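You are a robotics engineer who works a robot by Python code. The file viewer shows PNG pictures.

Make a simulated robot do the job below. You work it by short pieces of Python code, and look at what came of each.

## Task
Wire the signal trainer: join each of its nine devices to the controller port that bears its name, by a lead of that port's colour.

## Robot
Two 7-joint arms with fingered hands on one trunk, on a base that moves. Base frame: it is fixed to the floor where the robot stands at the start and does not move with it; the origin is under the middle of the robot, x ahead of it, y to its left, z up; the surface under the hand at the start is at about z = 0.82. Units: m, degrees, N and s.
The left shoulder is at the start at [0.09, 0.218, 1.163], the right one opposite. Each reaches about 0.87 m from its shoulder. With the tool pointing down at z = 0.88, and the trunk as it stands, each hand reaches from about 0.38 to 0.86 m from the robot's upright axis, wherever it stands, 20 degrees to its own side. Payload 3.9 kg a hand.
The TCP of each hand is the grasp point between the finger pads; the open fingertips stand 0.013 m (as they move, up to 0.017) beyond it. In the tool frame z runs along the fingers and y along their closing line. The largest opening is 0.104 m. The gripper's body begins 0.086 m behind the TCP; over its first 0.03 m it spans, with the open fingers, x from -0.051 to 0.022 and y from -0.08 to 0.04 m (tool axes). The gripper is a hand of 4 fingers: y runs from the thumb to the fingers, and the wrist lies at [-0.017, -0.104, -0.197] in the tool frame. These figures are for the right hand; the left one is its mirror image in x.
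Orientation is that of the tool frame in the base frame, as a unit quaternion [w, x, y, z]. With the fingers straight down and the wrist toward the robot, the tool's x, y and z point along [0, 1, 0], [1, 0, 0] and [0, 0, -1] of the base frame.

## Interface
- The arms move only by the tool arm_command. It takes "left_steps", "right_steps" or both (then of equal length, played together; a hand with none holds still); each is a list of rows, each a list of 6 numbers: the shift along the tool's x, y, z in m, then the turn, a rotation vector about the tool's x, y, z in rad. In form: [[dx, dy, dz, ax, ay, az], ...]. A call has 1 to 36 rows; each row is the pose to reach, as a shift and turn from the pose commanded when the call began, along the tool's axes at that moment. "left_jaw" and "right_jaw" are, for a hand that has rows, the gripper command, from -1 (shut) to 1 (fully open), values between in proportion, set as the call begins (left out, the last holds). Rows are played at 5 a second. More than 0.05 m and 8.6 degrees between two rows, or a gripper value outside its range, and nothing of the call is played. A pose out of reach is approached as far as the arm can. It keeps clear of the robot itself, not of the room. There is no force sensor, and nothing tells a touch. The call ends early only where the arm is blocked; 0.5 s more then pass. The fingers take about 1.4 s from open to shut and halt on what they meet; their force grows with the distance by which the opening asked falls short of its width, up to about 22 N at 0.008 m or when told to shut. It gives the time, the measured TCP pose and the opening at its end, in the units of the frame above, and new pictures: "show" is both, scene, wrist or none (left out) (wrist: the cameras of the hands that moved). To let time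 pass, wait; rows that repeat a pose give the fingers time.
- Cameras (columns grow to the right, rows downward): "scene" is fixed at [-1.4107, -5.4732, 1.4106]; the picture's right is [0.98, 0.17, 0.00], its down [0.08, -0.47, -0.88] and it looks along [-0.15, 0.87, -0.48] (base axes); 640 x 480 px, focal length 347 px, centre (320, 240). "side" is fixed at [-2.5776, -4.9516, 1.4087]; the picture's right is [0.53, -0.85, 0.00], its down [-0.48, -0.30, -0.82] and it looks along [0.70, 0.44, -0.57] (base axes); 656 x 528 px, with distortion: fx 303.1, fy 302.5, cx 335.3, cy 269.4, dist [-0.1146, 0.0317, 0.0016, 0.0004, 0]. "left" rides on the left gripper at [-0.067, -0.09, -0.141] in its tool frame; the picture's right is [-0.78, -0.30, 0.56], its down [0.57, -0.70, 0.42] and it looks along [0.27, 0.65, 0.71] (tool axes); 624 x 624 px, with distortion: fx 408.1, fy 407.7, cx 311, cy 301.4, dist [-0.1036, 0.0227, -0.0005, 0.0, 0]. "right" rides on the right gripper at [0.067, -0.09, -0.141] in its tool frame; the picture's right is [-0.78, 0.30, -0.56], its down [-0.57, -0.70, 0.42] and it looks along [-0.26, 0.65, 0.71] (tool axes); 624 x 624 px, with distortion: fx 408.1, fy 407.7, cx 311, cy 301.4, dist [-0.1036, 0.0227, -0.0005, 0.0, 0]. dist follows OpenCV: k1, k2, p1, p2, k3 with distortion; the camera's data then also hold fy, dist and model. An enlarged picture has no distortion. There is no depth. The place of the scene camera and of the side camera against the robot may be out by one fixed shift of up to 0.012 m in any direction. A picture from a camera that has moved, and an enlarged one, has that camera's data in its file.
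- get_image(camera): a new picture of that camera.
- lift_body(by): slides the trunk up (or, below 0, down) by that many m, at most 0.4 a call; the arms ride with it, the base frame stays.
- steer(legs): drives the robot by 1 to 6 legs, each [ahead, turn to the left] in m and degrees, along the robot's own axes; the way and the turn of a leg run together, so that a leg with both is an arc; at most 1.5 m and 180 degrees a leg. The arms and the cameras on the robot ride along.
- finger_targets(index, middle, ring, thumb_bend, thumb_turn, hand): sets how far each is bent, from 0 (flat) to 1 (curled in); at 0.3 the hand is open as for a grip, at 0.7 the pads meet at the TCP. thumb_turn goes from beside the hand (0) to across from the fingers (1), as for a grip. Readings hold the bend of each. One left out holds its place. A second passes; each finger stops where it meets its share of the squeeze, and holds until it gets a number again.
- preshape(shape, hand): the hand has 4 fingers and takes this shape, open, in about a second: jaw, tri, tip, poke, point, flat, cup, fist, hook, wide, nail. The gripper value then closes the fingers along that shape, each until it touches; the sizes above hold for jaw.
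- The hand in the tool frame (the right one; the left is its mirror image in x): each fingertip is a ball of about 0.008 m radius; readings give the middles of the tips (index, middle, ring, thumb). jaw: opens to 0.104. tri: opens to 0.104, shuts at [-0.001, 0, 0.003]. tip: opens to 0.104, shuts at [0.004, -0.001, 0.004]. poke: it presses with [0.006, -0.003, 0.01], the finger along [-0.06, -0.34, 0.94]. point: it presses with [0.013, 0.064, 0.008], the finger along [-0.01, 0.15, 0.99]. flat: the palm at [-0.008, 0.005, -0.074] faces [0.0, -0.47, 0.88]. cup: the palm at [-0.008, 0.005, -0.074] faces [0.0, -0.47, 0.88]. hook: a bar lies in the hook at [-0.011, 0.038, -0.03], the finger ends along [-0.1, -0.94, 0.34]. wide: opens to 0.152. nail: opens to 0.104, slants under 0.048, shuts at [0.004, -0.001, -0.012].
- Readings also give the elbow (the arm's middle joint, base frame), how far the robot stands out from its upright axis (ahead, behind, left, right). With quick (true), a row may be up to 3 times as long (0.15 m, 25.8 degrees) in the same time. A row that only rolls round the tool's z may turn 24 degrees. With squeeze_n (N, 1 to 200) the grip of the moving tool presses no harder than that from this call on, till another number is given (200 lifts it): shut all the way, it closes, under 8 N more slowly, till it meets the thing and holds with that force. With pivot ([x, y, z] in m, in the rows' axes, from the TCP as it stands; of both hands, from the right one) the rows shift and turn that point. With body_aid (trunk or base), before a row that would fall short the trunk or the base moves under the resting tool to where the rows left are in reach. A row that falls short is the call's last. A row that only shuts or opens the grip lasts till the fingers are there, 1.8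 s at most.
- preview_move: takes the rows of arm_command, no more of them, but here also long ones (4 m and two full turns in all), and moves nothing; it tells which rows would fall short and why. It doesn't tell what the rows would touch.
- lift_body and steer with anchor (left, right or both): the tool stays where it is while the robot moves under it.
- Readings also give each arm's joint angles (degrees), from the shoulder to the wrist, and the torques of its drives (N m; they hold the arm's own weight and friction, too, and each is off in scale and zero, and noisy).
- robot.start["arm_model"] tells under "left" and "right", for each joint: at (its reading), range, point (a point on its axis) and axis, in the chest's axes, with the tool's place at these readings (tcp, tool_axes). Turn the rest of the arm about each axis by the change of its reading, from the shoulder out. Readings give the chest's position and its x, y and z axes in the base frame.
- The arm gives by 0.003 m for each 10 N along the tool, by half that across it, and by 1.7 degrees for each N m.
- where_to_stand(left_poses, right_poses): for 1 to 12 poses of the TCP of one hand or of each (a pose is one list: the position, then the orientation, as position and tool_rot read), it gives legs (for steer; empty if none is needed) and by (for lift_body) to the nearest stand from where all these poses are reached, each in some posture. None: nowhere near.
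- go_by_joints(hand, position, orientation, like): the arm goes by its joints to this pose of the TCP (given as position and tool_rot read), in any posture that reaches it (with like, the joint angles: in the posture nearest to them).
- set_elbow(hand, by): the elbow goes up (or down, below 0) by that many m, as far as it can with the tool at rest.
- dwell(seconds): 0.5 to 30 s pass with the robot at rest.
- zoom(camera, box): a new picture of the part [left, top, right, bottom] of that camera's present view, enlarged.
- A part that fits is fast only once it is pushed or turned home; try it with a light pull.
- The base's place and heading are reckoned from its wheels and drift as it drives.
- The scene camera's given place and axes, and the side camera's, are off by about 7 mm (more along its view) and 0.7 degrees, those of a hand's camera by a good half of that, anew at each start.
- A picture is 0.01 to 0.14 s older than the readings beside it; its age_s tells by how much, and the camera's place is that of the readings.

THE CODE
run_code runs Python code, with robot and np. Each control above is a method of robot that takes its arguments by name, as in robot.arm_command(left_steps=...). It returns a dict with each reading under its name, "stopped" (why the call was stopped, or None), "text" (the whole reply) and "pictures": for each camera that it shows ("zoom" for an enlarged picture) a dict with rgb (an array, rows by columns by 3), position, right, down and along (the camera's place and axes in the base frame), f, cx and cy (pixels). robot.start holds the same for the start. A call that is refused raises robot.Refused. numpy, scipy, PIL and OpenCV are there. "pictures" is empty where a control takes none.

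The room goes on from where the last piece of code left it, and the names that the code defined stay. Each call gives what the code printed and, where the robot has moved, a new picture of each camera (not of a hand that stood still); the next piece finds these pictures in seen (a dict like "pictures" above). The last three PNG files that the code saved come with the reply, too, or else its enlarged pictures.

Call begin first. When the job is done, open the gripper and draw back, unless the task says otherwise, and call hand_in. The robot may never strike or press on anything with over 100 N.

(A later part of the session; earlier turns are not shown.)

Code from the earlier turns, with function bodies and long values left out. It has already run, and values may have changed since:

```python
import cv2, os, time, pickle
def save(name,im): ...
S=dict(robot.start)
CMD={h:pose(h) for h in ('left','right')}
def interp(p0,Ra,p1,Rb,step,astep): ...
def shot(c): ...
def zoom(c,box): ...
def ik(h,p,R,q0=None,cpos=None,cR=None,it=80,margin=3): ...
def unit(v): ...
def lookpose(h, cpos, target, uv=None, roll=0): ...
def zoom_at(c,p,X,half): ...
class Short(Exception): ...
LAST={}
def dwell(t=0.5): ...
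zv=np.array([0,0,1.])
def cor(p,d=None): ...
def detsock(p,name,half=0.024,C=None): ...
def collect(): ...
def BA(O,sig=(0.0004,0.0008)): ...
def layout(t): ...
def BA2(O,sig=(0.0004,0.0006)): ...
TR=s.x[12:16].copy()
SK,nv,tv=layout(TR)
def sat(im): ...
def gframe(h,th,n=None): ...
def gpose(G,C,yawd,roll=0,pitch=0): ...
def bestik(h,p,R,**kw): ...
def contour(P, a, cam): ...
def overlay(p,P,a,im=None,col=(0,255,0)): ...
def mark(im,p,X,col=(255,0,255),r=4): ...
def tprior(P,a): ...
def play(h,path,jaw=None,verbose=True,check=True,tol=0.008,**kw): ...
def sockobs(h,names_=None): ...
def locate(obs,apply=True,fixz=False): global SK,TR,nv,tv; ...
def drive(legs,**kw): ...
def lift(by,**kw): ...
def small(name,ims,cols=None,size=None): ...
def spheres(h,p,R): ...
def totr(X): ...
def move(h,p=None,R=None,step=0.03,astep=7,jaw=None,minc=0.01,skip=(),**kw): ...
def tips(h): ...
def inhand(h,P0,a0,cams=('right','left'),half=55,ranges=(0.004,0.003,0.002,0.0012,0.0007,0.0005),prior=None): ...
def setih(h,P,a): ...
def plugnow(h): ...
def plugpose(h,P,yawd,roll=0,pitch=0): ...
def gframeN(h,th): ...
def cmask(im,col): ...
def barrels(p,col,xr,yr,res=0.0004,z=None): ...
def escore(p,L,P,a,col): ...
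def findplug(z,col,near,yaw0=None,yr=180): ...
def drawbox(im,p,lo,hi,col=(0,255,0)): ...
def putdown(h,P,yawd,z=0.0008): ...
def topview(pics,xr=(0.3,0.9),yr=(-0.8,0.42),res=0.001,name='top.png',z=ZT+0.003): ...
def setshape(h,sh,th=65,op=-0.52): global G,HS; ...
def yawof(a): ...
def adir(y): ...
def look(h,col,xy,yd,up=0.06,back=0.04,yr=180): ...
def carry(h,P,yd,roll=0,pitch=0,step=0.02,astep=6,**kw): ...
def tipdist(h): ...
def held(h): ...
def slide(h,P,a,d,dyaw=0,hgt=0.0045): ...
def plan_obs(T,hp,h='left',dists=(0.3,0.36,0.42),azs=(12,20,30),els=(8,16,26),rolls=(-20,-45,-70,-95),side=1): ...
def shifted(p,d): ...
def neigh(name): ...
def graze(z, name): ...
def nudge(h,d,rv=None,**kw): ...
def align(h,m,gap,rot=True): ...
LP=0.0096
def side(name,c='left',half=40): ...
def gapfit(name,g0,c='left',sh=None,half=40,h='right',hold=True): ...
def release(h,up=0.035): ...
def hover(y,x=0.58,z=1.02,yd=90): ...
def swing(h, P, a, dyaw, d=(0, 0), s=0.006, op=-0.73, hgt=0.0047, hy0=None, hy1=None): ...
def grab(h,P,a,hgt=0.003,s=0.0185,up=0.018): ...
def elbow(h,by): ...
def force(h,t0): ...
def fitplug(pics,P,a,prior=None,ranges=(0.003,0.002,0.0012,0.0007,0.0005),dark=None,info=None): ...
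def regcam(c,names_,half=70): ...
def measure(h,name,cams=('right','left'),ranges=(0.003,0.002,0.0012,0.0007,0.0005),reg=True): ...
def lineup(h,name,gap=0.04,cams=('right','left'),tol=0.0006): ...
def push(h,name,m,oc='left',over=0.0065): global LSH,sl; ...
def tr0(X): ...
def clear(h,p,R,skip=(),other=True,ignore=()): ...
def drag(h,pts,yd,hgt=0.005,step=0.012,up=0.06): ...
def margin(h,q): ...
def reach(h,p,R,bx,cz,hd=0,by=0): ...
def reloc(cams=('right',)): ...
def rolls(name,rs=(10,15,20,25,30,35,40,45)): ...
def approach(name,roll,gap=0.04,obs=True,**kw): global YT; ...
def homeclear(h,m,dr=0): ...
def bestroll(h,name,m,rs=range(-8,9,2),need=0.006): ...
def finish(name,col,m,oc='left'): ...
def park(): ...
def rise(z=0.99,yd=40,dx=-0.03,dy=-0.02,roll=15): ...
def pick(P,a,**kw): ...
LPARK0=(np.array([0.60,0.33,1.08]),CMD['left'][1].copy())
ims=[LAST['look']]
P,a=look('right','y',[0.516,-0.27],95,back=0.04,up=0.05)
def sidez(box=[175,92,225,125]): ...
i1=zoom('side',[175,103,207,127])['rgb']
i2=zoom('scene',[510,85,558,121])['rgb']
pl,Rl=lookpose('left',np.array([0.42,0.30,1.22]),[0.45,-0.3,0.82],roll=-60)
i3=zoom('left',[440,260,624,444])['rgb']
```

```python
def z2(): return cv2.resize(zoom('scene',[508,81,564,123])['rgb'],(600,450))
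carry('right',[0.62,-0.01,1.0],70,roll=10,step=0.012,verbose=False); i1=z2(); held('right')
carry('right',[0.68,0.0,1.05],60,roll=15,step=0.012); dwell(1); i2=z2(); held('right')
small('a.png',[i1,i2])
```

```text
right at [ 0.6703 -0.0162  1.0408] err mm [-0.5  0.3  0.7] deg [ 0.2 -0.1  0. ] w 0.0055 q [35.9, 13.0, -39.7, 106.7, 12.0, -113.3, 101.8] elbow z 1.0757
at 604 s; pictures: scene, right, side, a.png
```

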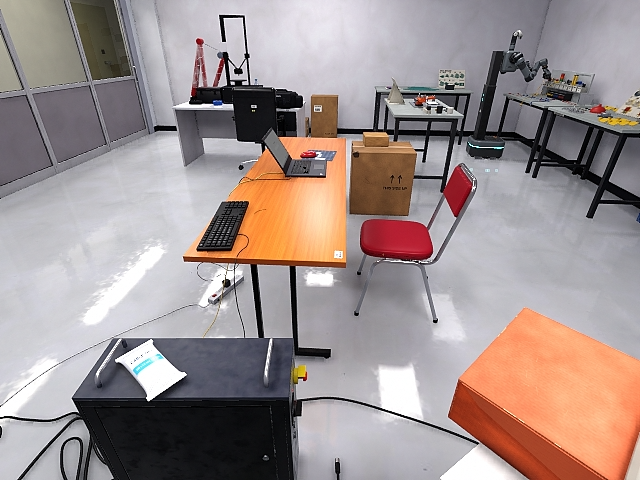

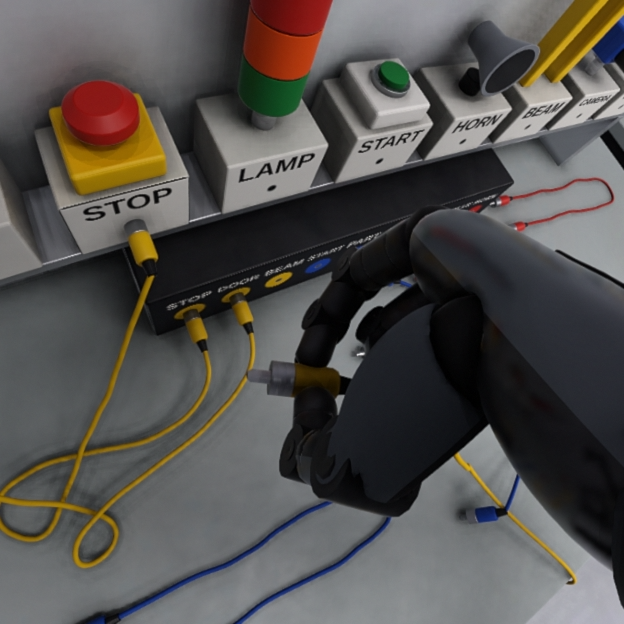

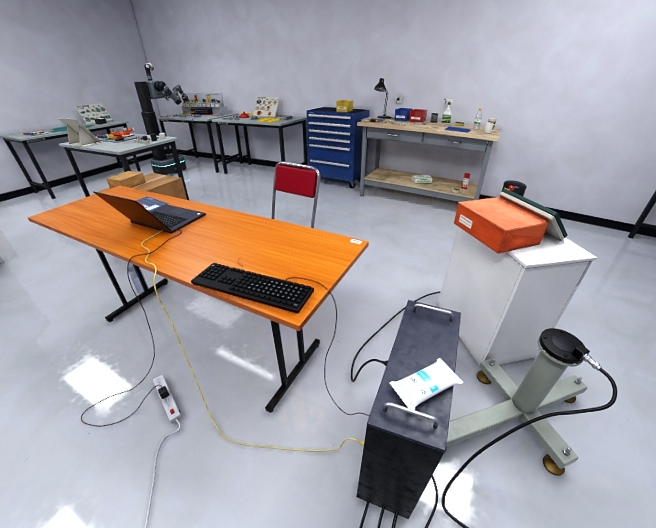

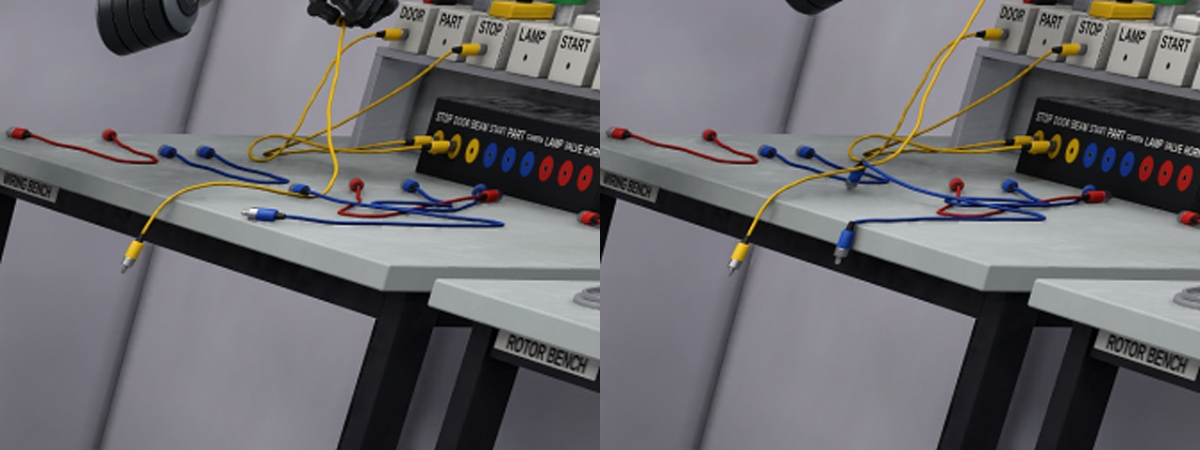

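```python
pl,Rl=lookpose('left',np.array([0.40,0.25,1.12]),[0.47,-0.3,0.82],roll=-70); print(pl,ik('left',pl,Rl)[:2],clear('left',pl,Rl))
move('left',pl,Rl); dwell(); s_=cor(shot('left'))
zA=zoom_at('left',s_,np.array([0.48,-0.3,0.82]),130)
sr=cor(shot('right')); zB=zoom('right',[420,420,624,624])
small('a.png',[zA['rgb'],zB['rgb']])
```

```text
[0.4394 0.1379 0.9836] (array([-26.7508,  54.8511,  -1.7708, 136.0046, 101.2023, -54.8698,   2.6292]), np.float64(5.94575733645846e-06)) (0.1486, 'rpip', 'table')
left at [0.4421 0.1376 0.9819] err mm [ 2.7 -0.3 -1.7] deg [-0.  -0.  -0.1] w 0.0305 q [-25.7, 60.2, -3.4, 135.4, 105.1, -50.4, 1.2] elbow z 1.1592
at 607 s; pictures: scene, left, side, a.png
```

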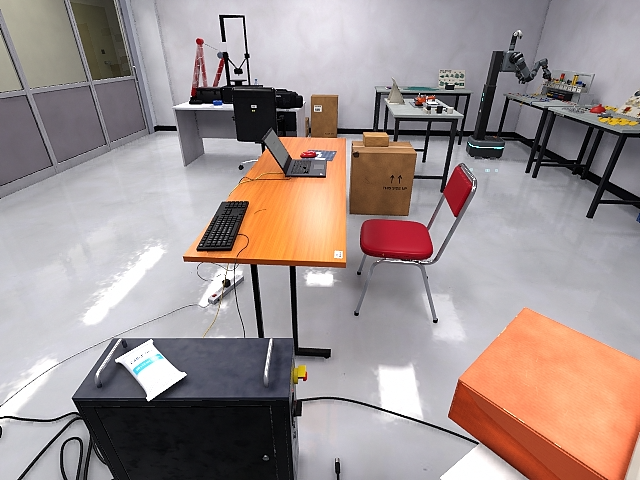

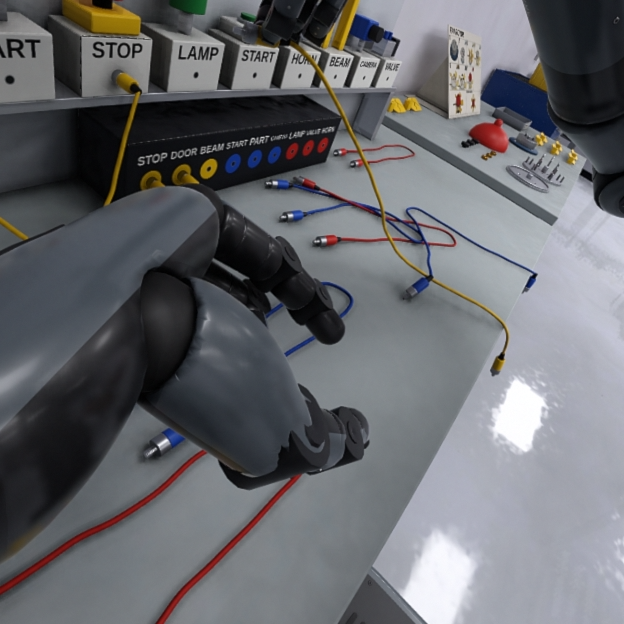

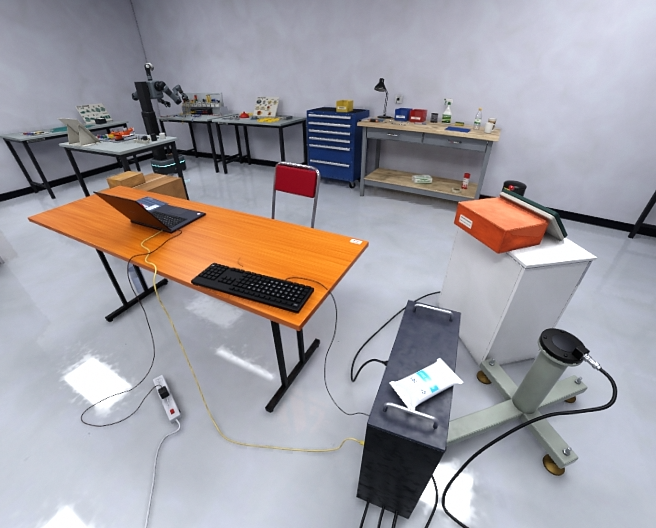

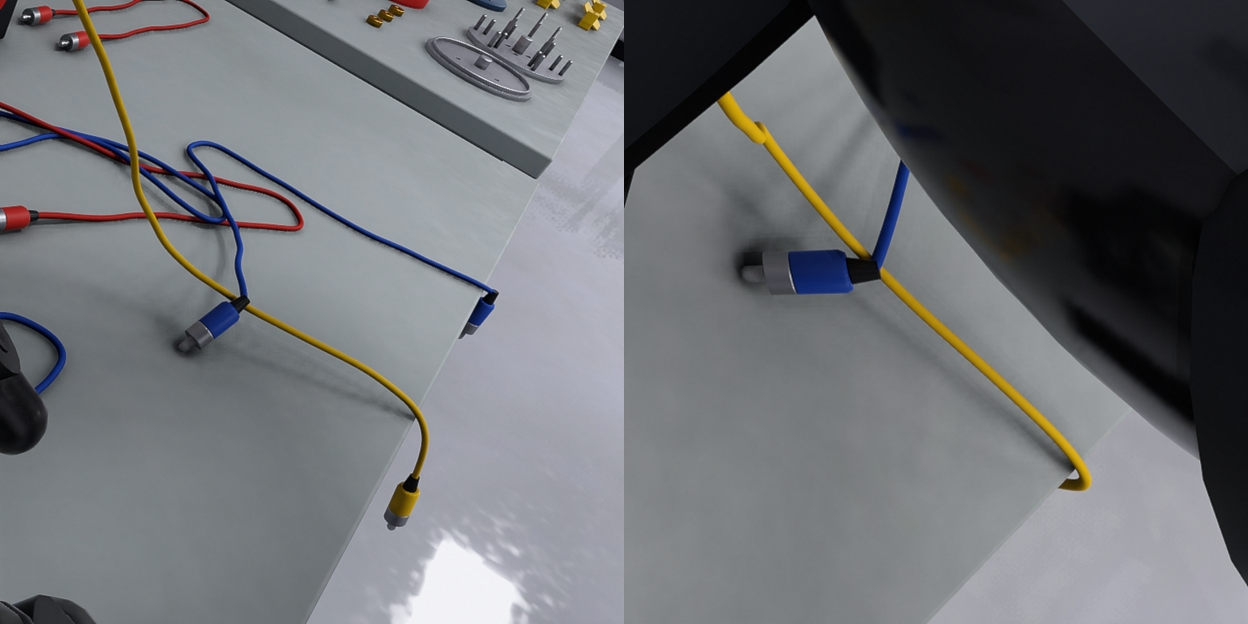

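```python
def lz(): return cv2.resize(zoom_at('left',s_,np.array([0.48,-0.3,0.82]),130)['rgb'],(450,450))
YT=np.degrees(TR[3]); rolls('pBEAM',(10,30,40,45,50,55))
carry('right',[0.72,-0.02,0.99],40,roll=20,step=0.008,astep=4,verbose=False); i1=lz()
carry('right',[0.725,-0.06,0.93],20,roll=30,step=0.008,astep=4,verbose=False); i2=lz()
carry('right',SK['pBEAM']-nv*0.05+[0,0,0.01],YT,roll=40,step=0.008,astep=4); dwell(); i3=lz(); held('right')
small('a.png',[i1,i2,i3])
```

```text
10 (0.0074, 'cam', 'lamp'); 30 (-0.0102, 'cam', 'lamp'); 40 (0.0073, 'cam', 'start'); 45 (-0.0062, 'cam', 'start'); 50 (-0.0102, 'cam', 'start'); 55 (-0.0102, 'cam', 'start'); 
right at [ 0.7179 -0.0824  0.8609] err mm [ 2.1  0.  -0.6] deg [ 0.1 -0.3  0.3] w 0.0054 q [27.0, 11.2, -29.6, 81.9, 22.1, -94.0, 142.5] elbow z 1.0532
at 615 s; pictures: scene, right, side, a.png
```

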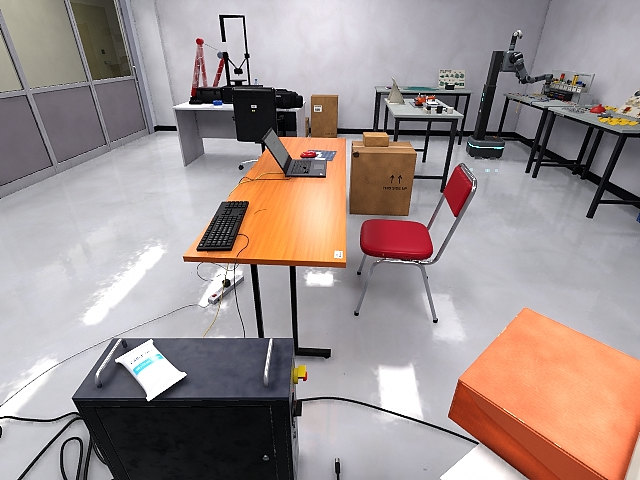

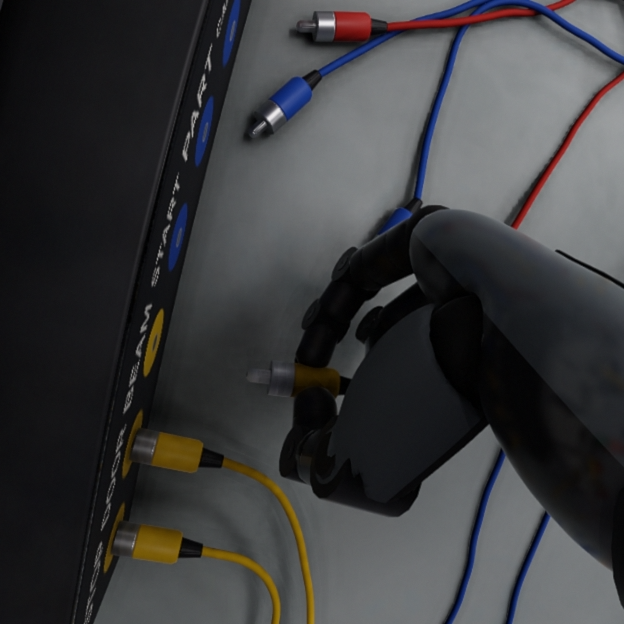

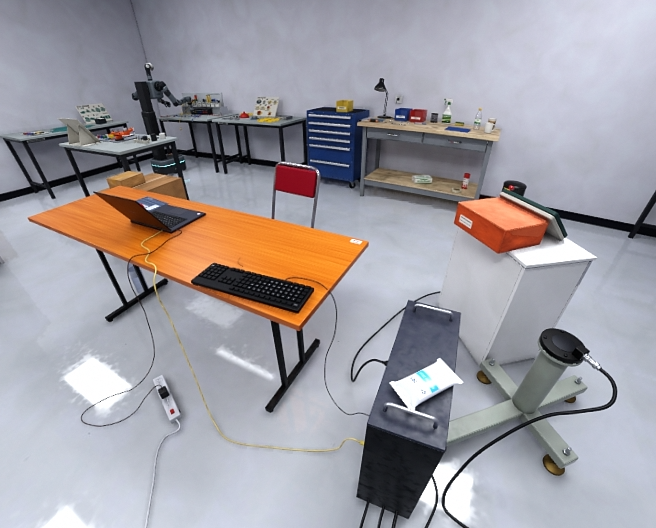

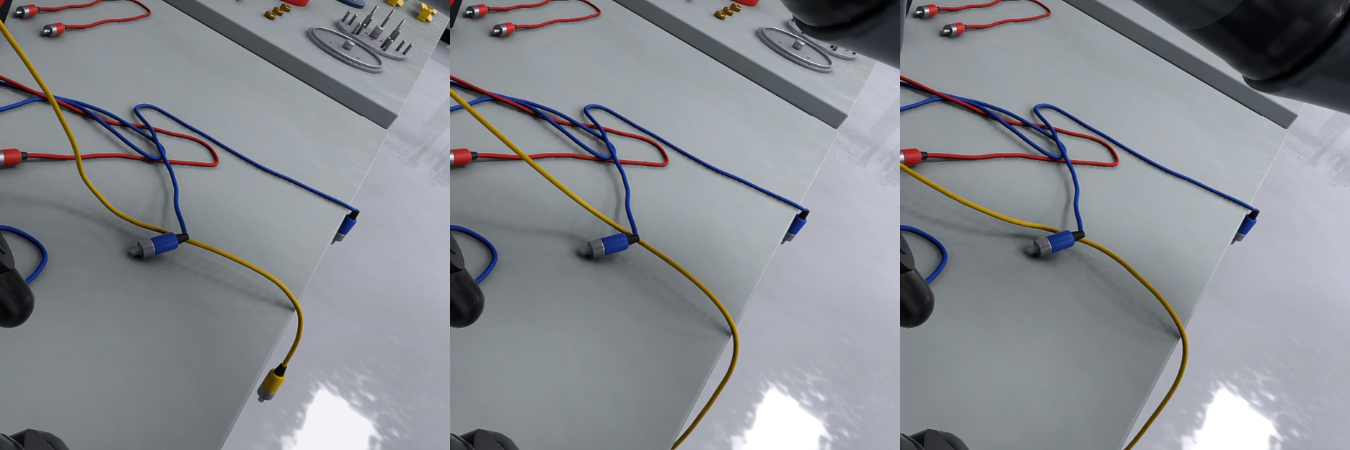

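```python
KEEP=[([0.755,0.23,0.966],[0.69,0.2,0.92]),([0.69,0.2,0.92],[0.6,0.12,0.825]),([0.77,0.03,0.966],[0.65,0.17,0.825])]
def segd(c,a,b):
    a=np.array(a);b=np.array(b); t=np.clip((c-a)@(b-a)/((b-a)@(b-a)),0,1); return np.linalg.norm(c-a-t[:,None]*(b-a),axis=1)
def keepd(h,p,R):
    c,r=spheres(h,p,R); return min([(segd(c,a,b)-r).min() for a,b in KEEP]+[1])
def plan_obs(T,hp,h='left',dists=(0.3,0.36,0.42,0.48),azs=(18,26,35,45),els=(5,14,22,30),rolls=(5,-20,-45,-70,-95),side=1):
    oh='right' if h=='left' else 'left'; c2,r2=spheres(oh,*hp); out=[]
    q,e,pts=ik(oh,*hp); arm=[(pts[3],pts[5]),(pts[1],pts[3])]
    for d in dists:
     for az in azs:
      for el in els:
        v=np.cos(np.radians(el))*(-side*tv*np.cos(np.radians(az))-nv*np.sin(np.radians(az)))+zv*np.sin(np.radians(el)); c=T+v*d
        blk=min((np.linalg.norm(np.cross(c2-X,unit(c-X)),axis=1)-r2+((c2-X)@unit(c-X)<0)).min() for X in (T-nv*0.012,T-nv*0.019))
        for ro in rolls:
            p,R=lookpose(h,c,T,uv=(440,300) if h=='left' else (182,300),roll=ro)
            cl=clear(h,p,R,other=False)[0]; c1,r1=spheres(h,p,R)
            cl2=(np.linalg.norm(c1[:,None]-c2[None],axis=2)-r1[:,None]-r2[None]).min(); cl3=min((segd(c1,a,b)-r1-0.055).min() for a,b in arm)
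            if cl<0.03 or cl2<0.06 or cl3<0.05 or keepd(h,p,R)<0.03: continue
            out.append((d*3+el/40+abs(az-22)/50+max(0,0.003-blk)*100,d,az,el,ro,p,R))
    out.sort(key=lambda o:o[0])
    for o in out[:60]:
        q,e,pts=ik(h,o[5],o[6],margin=10,it=50)
        if e<0.001 and pts[3][2]>0.95 and q[3]>25: print('obs',np.round(o[:5],2),o[5],q.round()); return o[5],o[6]
    raise Short('no observer pose')
def goleft(p,R):
    p0,R0_=CMD['left']
    for via in ([],[(np.array([min(p0[0],p[0])-0.03,(p0[1]+p[1])/2,max(p0[2],p[2])+0.04]),R)],[(np.array([min(p0[0],p[0])-0.08,(p0[1]+p[1])/2,max(p0[2],p[2],1.0)+0.06]),R)]):
        w=[(p0,R0_)]+via+[(p,R)]; path=sum([interp(*w[i],*w[i+1],0.03,7) for i in range(len(w)-1)],[])
        if min(keepd('left',a,b) for a,b in path)>min(0.02,keepd('left',p0,R0_)-0.002) and min(clear('left',a,b)[0] for a,b in path)>0.02: return play('left',path,verbose=False)
    raise Short('no way for the left hand')
def approach(name,roll,gap=0.04,obs=True,via=True,**kw):
    global YT
    YT=np.degrees(TR[3])
    if via: carry('right',SK[name]-nv*(gap+0.04)+[0,0,0.025],YT,roll=roll,verbose=False)
    carry('right',SK[name]-nv*(gap+LP),YT,roll=roll); held('right')
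    if obs: goleft(*plan_obs(SK[name],plugpose('right',SK[name]-nv*0.02,YT,roll=roll),**kw))
    dwell(); return lineup('right',name,gap)
m=approach('pBEAM',39,via=False)
```

```text
right at [ 0.7193 -0.0829  0.8517] err mm [ 3.1 -0.3  0.2] deg [-0.2  0.2 -0.3] w 0.0054 q [27.6, 10.7, -30.4, 79.6, 21.3, -93.1, 143.0] elbow z 1.0541
obs [ 1.82  0.48 35.    5.    5.  ] [0.6352 0.1968 0.8951] [ -9.  23.   5.  96. 114. -57. -96.]
tip(depth,right,up) [-37.67  -2.02  -0.74] axis(r,u) [-2.9 -1.1] inl 108 td 23.0 tool [20.6 -8.6 -2.6] [ 0.898 -0.289  0.331]  r:[-2.3  1.1 -0.1]2 l:[-0.2 -0.1  0. ]1
tip(depth,right,up) [-41.04  -0.34   0.27] axis(r,u) [-0.3  0.1] inl 107 td 23.0 tool [22.2 -8.3 -3.3] [ 0.897 -0.289  0.334]  r:[-2.2  1.7 -0.2]2 l:[-0.2 -0.1  0. ]1
at 622 s; pictures: scene, right, left, side, a.png
```

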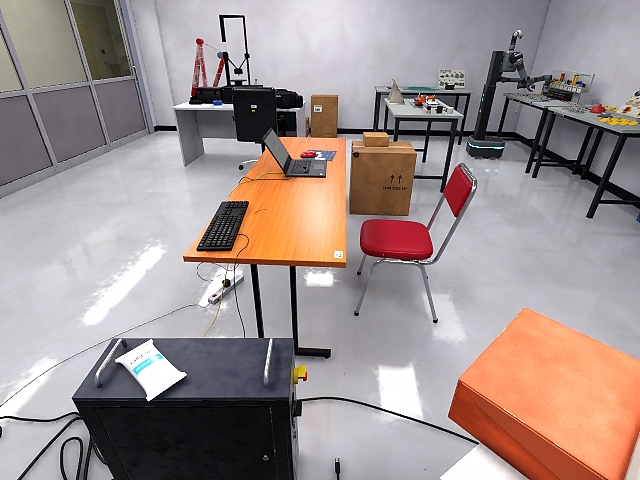

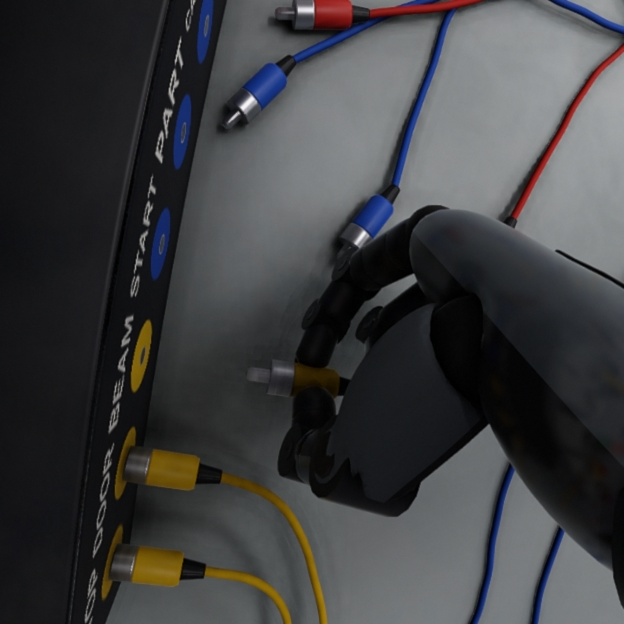

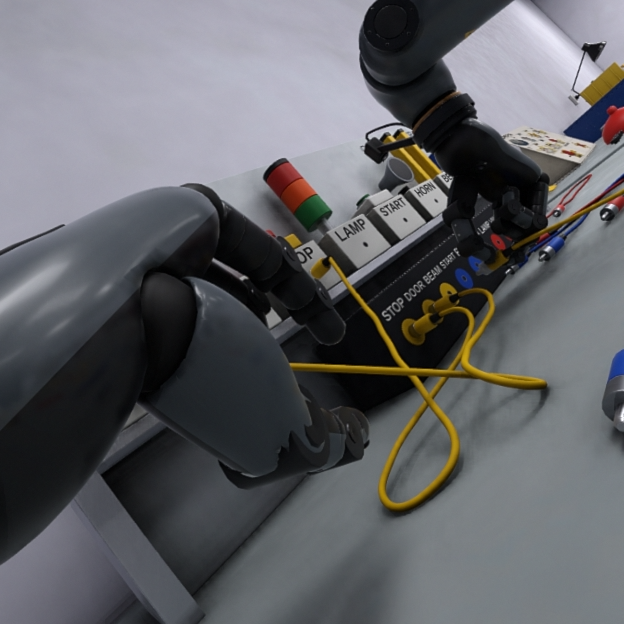

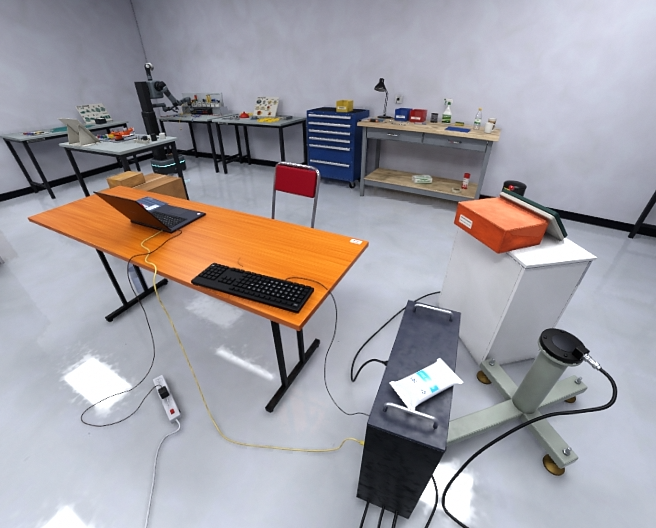

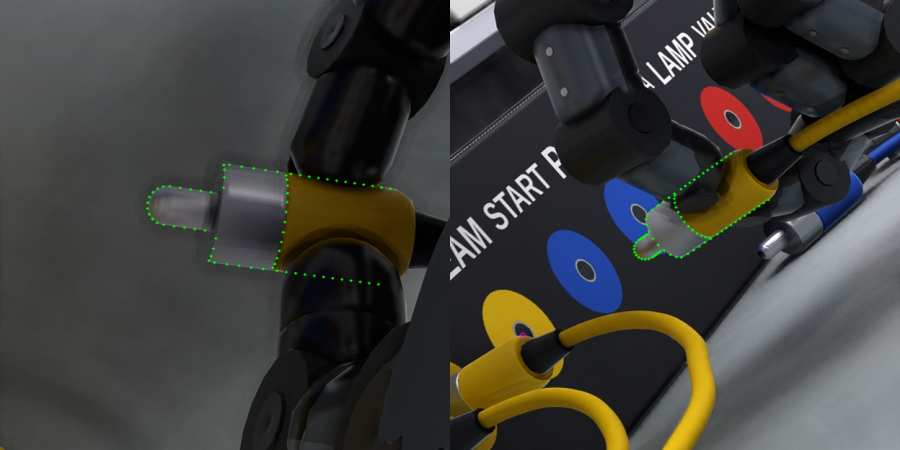

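```python
finish('pBEAM','y',m)
save('b.png',z2())
```

```text
home clearance (0.0112, 'cam', 'start') best ((0.0112, 'cam', 'start'), 0)
3.5:2.2 F[ 3 -1  1] | 8.0:5.2 F[ 7 -1 -1] | 12.0:6.8 F[13 -3 -1] | 14.5:10.2 F[11 -2 -1] | 16.1:11.6 F[12 -2 -2] | 10.6:9.7 F[2 0 1] | 7.6:8.6 F[-5  1  1] | 10.1:9.0 F[0 0 0]
at 642 s; pictures: scene, right, side, a.png, b.png
```

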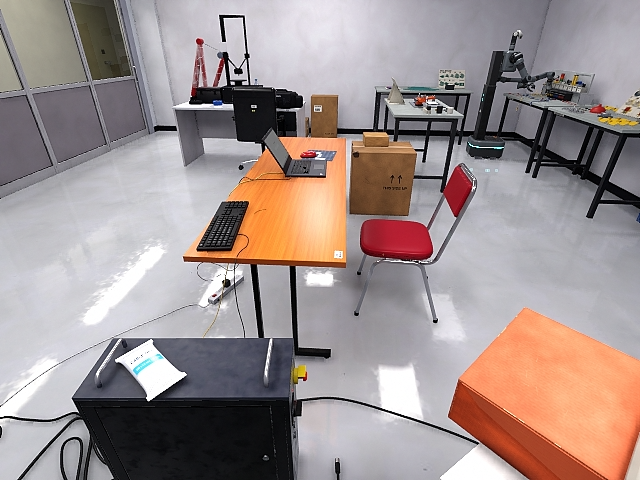

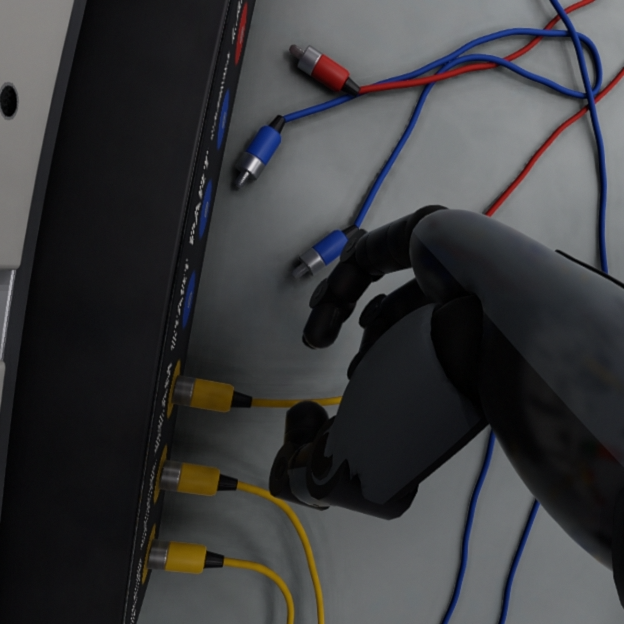

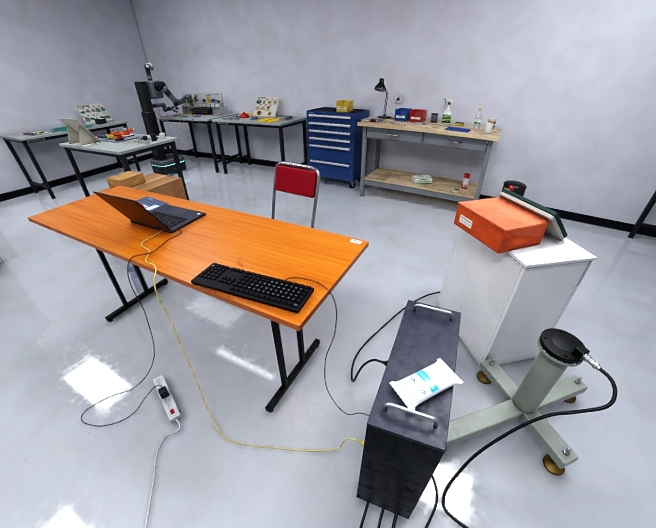

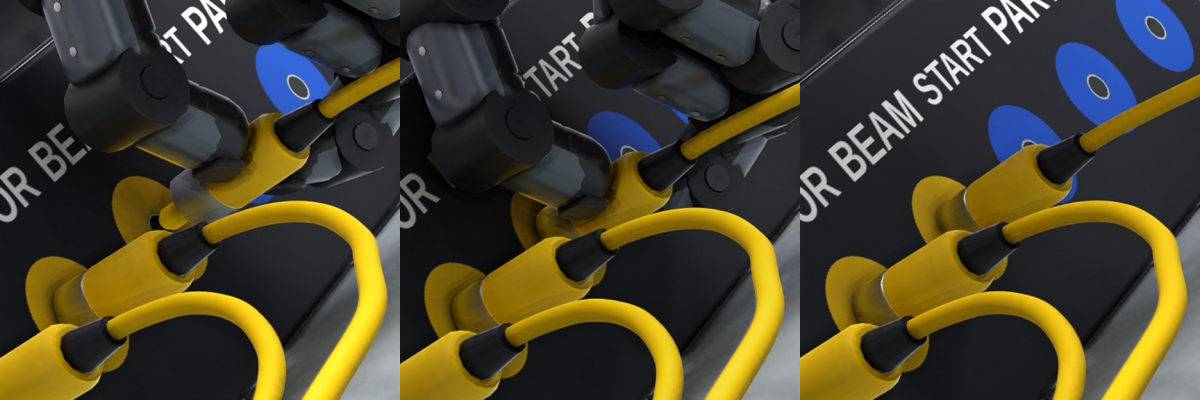

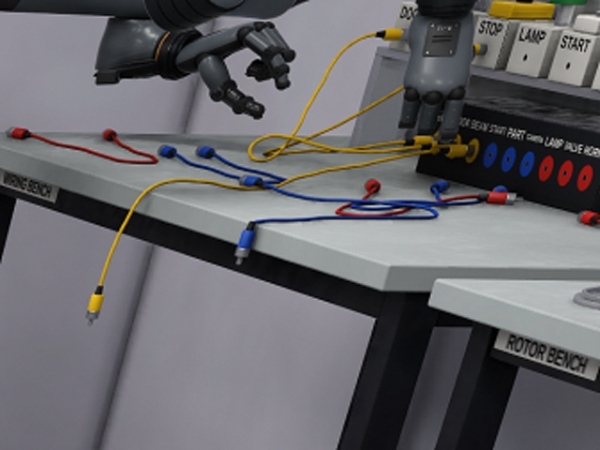

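```python
rise(0.98,40)
pl,Rl=lookpose('left',np.array([0.40,0.27,1.14]),[0.47,-0.3,0.82],roll=-70); LOBS=(pl,Rl); goleft(pl,Rl)
s1=hover(-0.30,0.62,1.0,90); s2=hover(-0.5,0.55,0.98,90); s3=hover(-0.28,0.50,0.95,90)
topview([s1,s2,s3,shot('left')],xr=(0.33,0.85),yr=(-0.65,0.05),res=0.0007);
```

```text
at 654 s; pictures: scene, right, left, side, top.png
```

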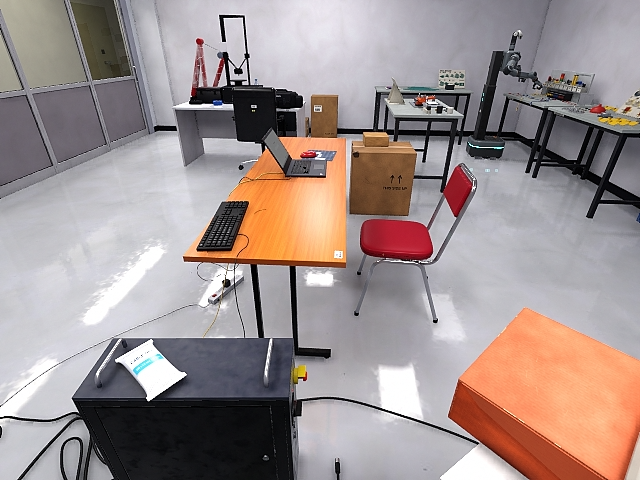

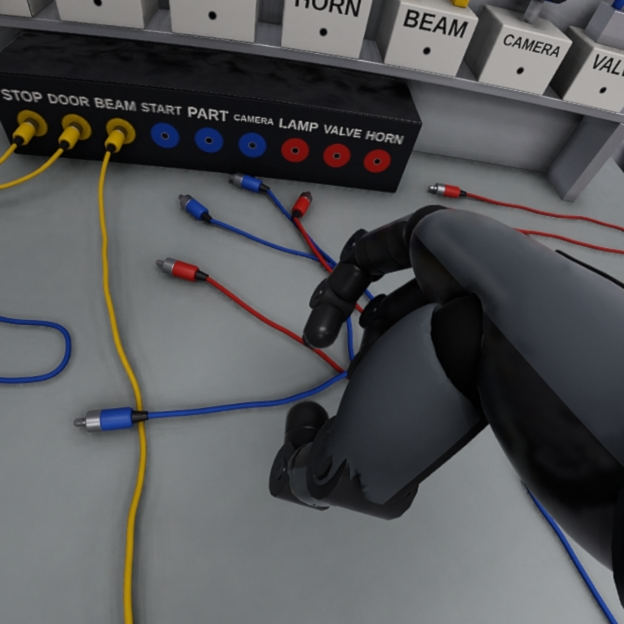

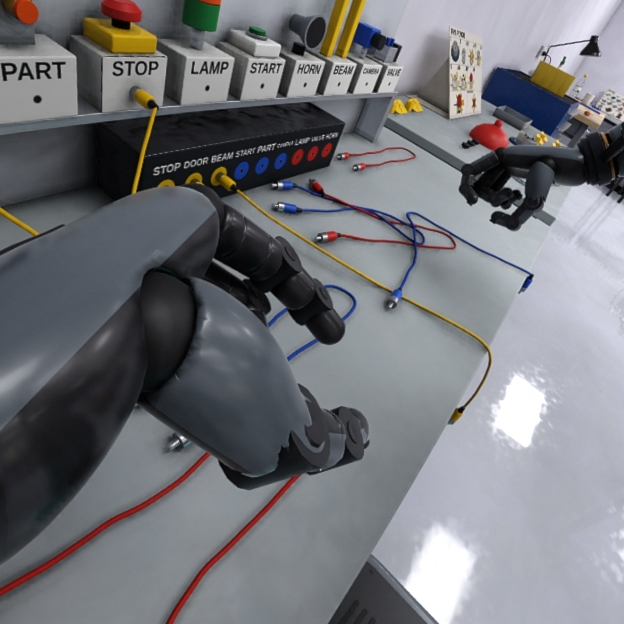

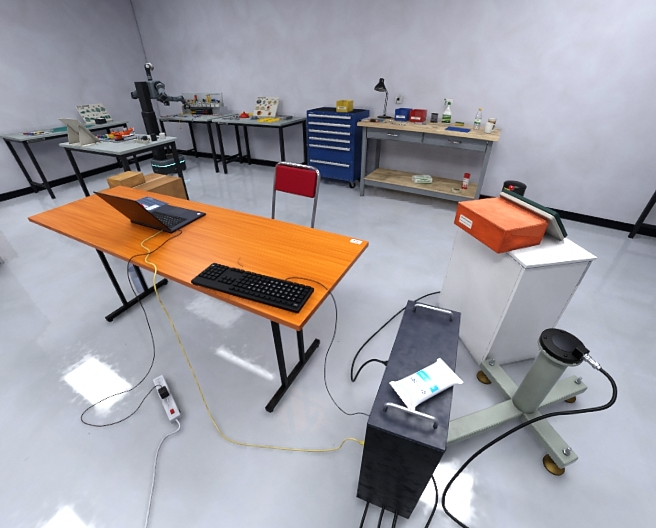

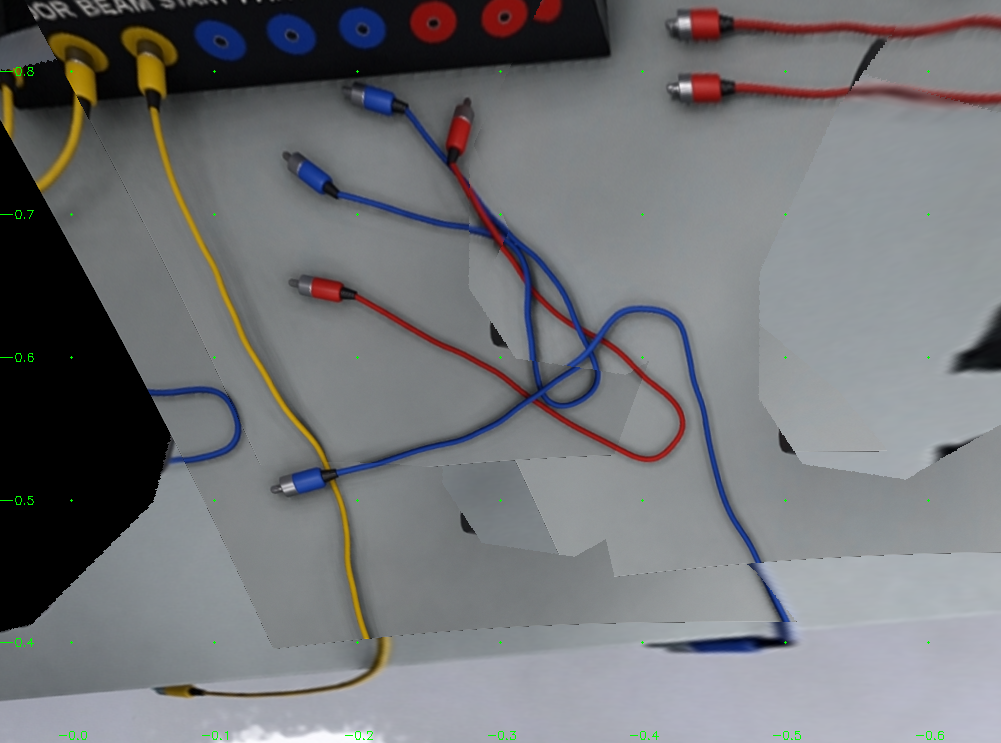

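```python
G=gframeN('right',66)
seeds=[[30,40,0,100,0,-60,60],[30,40,0,100,60,-60,0],[30,60,-30,90,-30,-70,100],[40,40,-20,80,90,-60,-30],[20,70,0,80,90,-60,-80]]
for cz in (1.2,1.3):
    print(cz)
    for C,y in (([0.787,-0.445],92),([0.52,-0.62],180),([0.52,-0.62],140),([0.5,-0.2],180),([0.5,-0.2],150),([0.5,0.0],150)):
        print(' ',C,y,reach('right',*gpose(G,C+[0.83],y),0.121,cz))
    for n,ro in (('dVALVE',25),('dCAMERA',30)):
        print(' ',n,reach('right',*plugpose('right',SK[n],YT,ro),0.121,cz))
for cz in (1.3,1.42):
    for X,y,ro,pi in (([0.62,-0.6,1.45],45,0,-45),([0.62,-0.6,1.45],45,0,-70),([0.62,-0.3,1.45],45,0,-70),([0.62,0.0,1.45],60,0,-70)):
        print(cz,X,pi,reach('right',*plugpose('right',X,y,ro,pi),0.121,cz))
rolls('dVALVE',(0,10,20,30,40)); rolls('dCAMERA',(0,10,20,30,40))
```

```text
1.2
  [0.787, -0.445] 92 (array([ 40,  66, -53,  67,  96, -32,  17]), array([ 0.35, -0.46,  1.12]))
  [0.52, -0.62] 180 None
  [0.52, -0.62] 140 (array([ 26,  64,  -6,  29, 100, -95, -73]), array([ 0.31, -0.47,  1.1 ]))
  [0.5, -0.2] 180 (array([ 25,  72, -54,  96, -64,  62, 120]), array([ 0.29, -0.48,  1.12]))
  [0.5, -0.2] 150 (array([  53,   90, -101,  113,  -32,   22,  117]), array([ 0.29, -0.5 ,  1.22]))
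  [0.5, 0.0] 150 (array([  3,  31, -39, 126,  43, -69,  14]), array([ 0.23, -0.35,  0.94]))
  dVALVE None
  dCAMERA (array([ 56,  43, -20,  47,  40, -94, 109]), array([ 0.44, -0.37,  1.12]))
1.3
  [0.787, -0.445] 92 (array([ 40,  47, -46,  39, 102, -33,  -7]), array([ 0.39, -0.4 ,  1.16]))
  [0.52, -0.62] 180 None
  [0.52, -0.62] 140 None
  [0.5, -0.2] 180 (array([ 40,  66, -86,  83, -47,  48, 103]), array([ 0.34, -0.46,  1.21]))
  [0.5, -0.2] 150 (array([  49,   76, -108,  102,   -5,   15,   87]), array([ 0.33, -0.48,  1.26]))
  [0.5, 0.0] 150 (array([  0,  25, -41, 110,  42, -59,   2]), array([ 0.21, -0.33,  1.03]))
  dVALVE None
  dCAMERA (array([ 55,  35, -19,  33,  35, -81, 105]), array([ 0.45, -0.34,  1.2 ]))
1.3 [0.62, -0.6, 1.45] -45 (array([-16,  84,  58,  92,  92, -72,  80]), array([ 0.17, -0.51,  1.3 ]))
1.3 [0.62, -0.6, 1.45] -70 (array([-16,  71,  57,  99,  96, -55,  87]), array([ 0.16, -0.5 ,  1.23]))
1.3 [0.62, -0.3, 1.45] -70 None
1.3 [0.62, 0.0, 1.45] -70 (array([ 43,  -2, -25, 138,  -9, -98, 122]), array([ 0.41, -0.17,  1.1 ]))
1.42 [0.62, -0.6, 1.45] -45 (array([-24,  71,  53, 103,  87, -61,  77]), array([ 0.14, -0.5 ,  1.35]))
1.42 [0.62, -0.6, 1.45] -70 (array([-24,  61,  51, 104,  99, -44,  77]), array([ 0.12, -0.48,  1.31]))
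1.42 [0.62, -0.3, 1.45] -70 None
1.42 [0.62, 0.0, 1.45] -70 (array([ 13,  -1, -37, 141, -19, -75, 119]), array([ 0.28, -0.2 ,  1.14]))
0 (0.0086, 'tmcp', 'dev'); 10 (0.0109, 'tmcp', 'dev'); 20 (0.0142, 'tmcp', 'dev'); 30 (0.0172, 'tmcp', 'dev'); 40 (0.0133, 'ipip', 'shelf'); 
0 (-0.0159, 'cam', 'beam'); 10 (-0.0003, 'cam', 'beam'); 20 (0.0055, 'tbase', 'camera'); 30 (0.0056, 'tbase', 'camera'); 40 (0.0055, 'tbase', 'camera');
at 654 s; pictures: none, as the robot has not moved
```

```python
for cz in (1.22,1.3):
    for n,ro in (('dVALVE',20),('dCAMERA',25)): print(cz,n,reach('right',*plugpose('right',SK[n],YT,ro),0.2,cz))
    print(reach('right',*gpose(G,[0.513,-0.165,0.83],105),0.2,cz))
s1=hover(-0.40,0.56,0.98,90)
lift(-0.03); drive([[0.08,0]])
s1=hover(-0.42,0.66,0.97,90); reloc(('right',))
setshape('right','tip',64,op=-0.55)
P,a=look('right','r',[0.787,-0.445],92,up=0.045,back=0.045); ims=[LAST['look']]
print(clear('right',*gpose(G,P-a*0.015+[0,0,0.0045],yawof(a)),skip=('itip','ttip')))
small('a.png',ims,size=350)
```

```text
1.22 dVALVE (array([ 38,  50, -10,  63,  31, -93, 104]), array([ 0.46, -0.42,  1.1 ]))
1.22 dCAMERA (array([  32,   45,   -8,   80,   32, -103,  115]), array([ 0.44, -0.41,  1.07]))
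(array([-23,  78, -45, 138, -14, -31,  99]), array([ 0.22, -0.5 ,  1.15]))
1.3 dVALVE (array([ 35,  44, -10,  55,  26, -83, 104]), array([ 0.46, -0.4 ,  1.15]))
1.3 dCAMERA (array([ 29,  37,  -6,  73,  24, -95, 112]), array([ 0.44, -0.38,  1.12]))
(array([-21,  65, -49, 123, -19, -26,  95]), array([ 0.2 , -0.47,  1.16]))
chest [0.1212, -0.0006, 1.2651] None
base [0.1972, 0.0007, -0.3] None [0.2018, -0.0011, 1.2648]
locate n 8 rms 0.031 change mm [0.27 0.19 1.67 0.18]
found [ 0.7828 -0.4261  0.8277] yaw 90.9 pitch -0.4 inl 73 76
(0.016, 'idip', 'table')
at 668 s; pictures: scene, right, left, side, a.png
```

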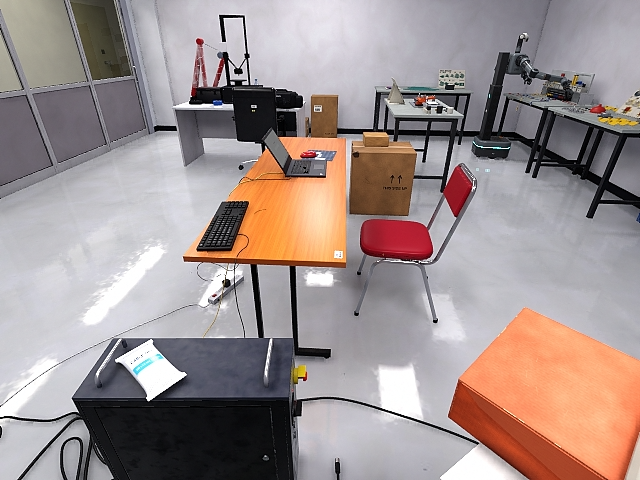

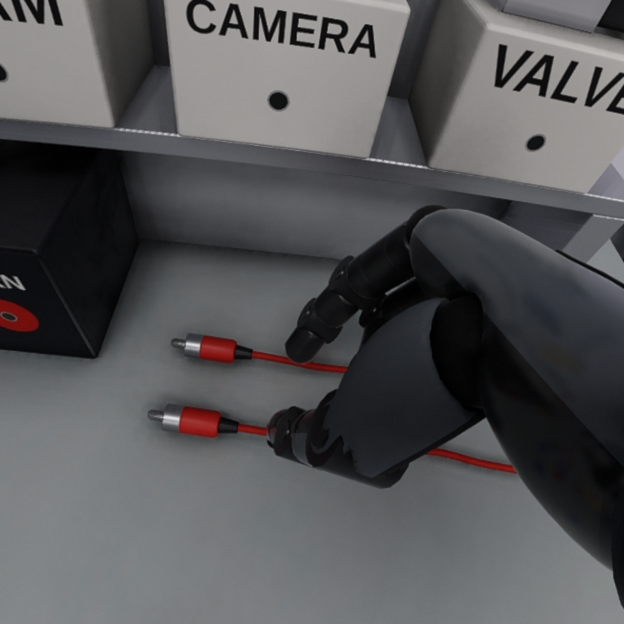

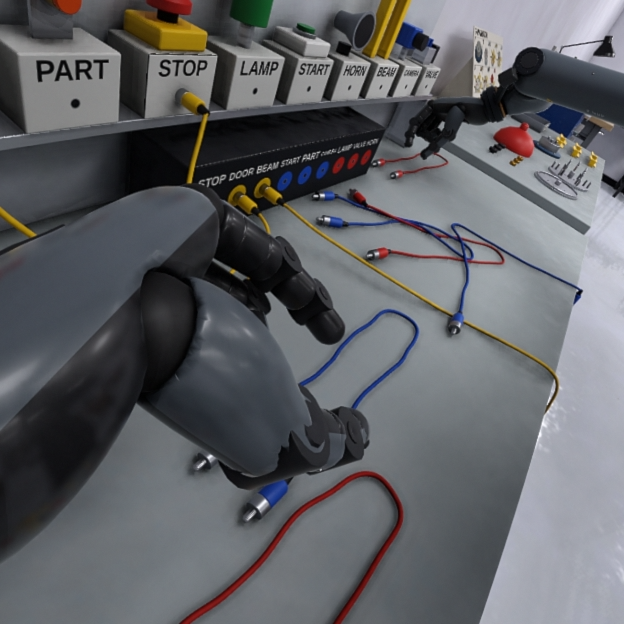

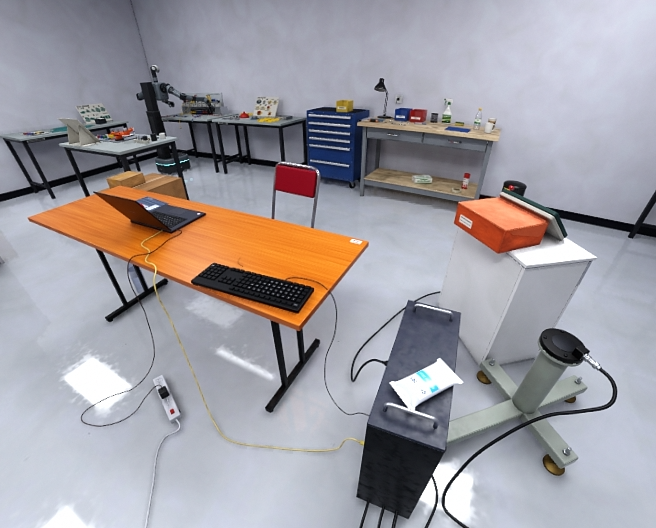

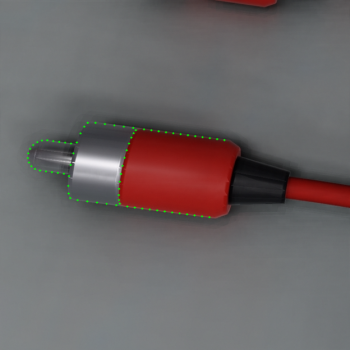

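```python
slide('right',P,a,[-0.028,0.0])
move('right',CMD['right'][0]+[-0.03,-0.03,0.02],verbose=False)
setshape('right','nail',66)
P,a=look('right','r',[0.755,-0.443],92,back=0.04,up=0.05)
pick(P,a)
def z3(): return cv2.resize(zoom('scene',[516,55,596,135])['rgb'],(560,420))
def z4(): return cv2.resize(zoom('side',[178,70,238,130])['rgb'],(520,420))
carry('right',[0.72,-0.52,1.0],70,roll=5,pitch=-10,verbose=False)
carry('right',[0.66,-0.60,1.18],50,roll=0,pitch=-35,step=0.015); held('right'); i1=z4()
carry('right',[0.60,-0.62,1.30],45,roll=0,pitch=-45,step=0.012); held('right'); dwell(); i2=z4()
small('a.png',[i1,i2])
```

```text
slid, w 0.0124 z err 0.0014083338363080067
found [ 0.7548 -0.4287  0.8276] yaw 103.3 pitch -0.8 inl 71 76
grab err [-1.2  1.7  2.2] w 0.0085 0.0066 tipdist 25.0
right at [ 0.6545 -0.6093  1.1617] err mm [-1.2  0.1  0.4] deg [ 0.2 -0.3  0.1] w 0.0059 q [-39.9, 67.8, 52.2, 106.5, 90.8, -53.1, 60.3] elbow z 1.207
right at [ 0.5951 -0.6259  1.2802] err mm [-2.2  0.7  0.3] deg [-0.1  0.1  0.1] w 0.0059 q [-41.8, 64.5, 72.9, 106.7, 98.5, -65.8, 66.3] elbow z 1.2062
at 696 s; pictures: scene, right, side, a.png
```

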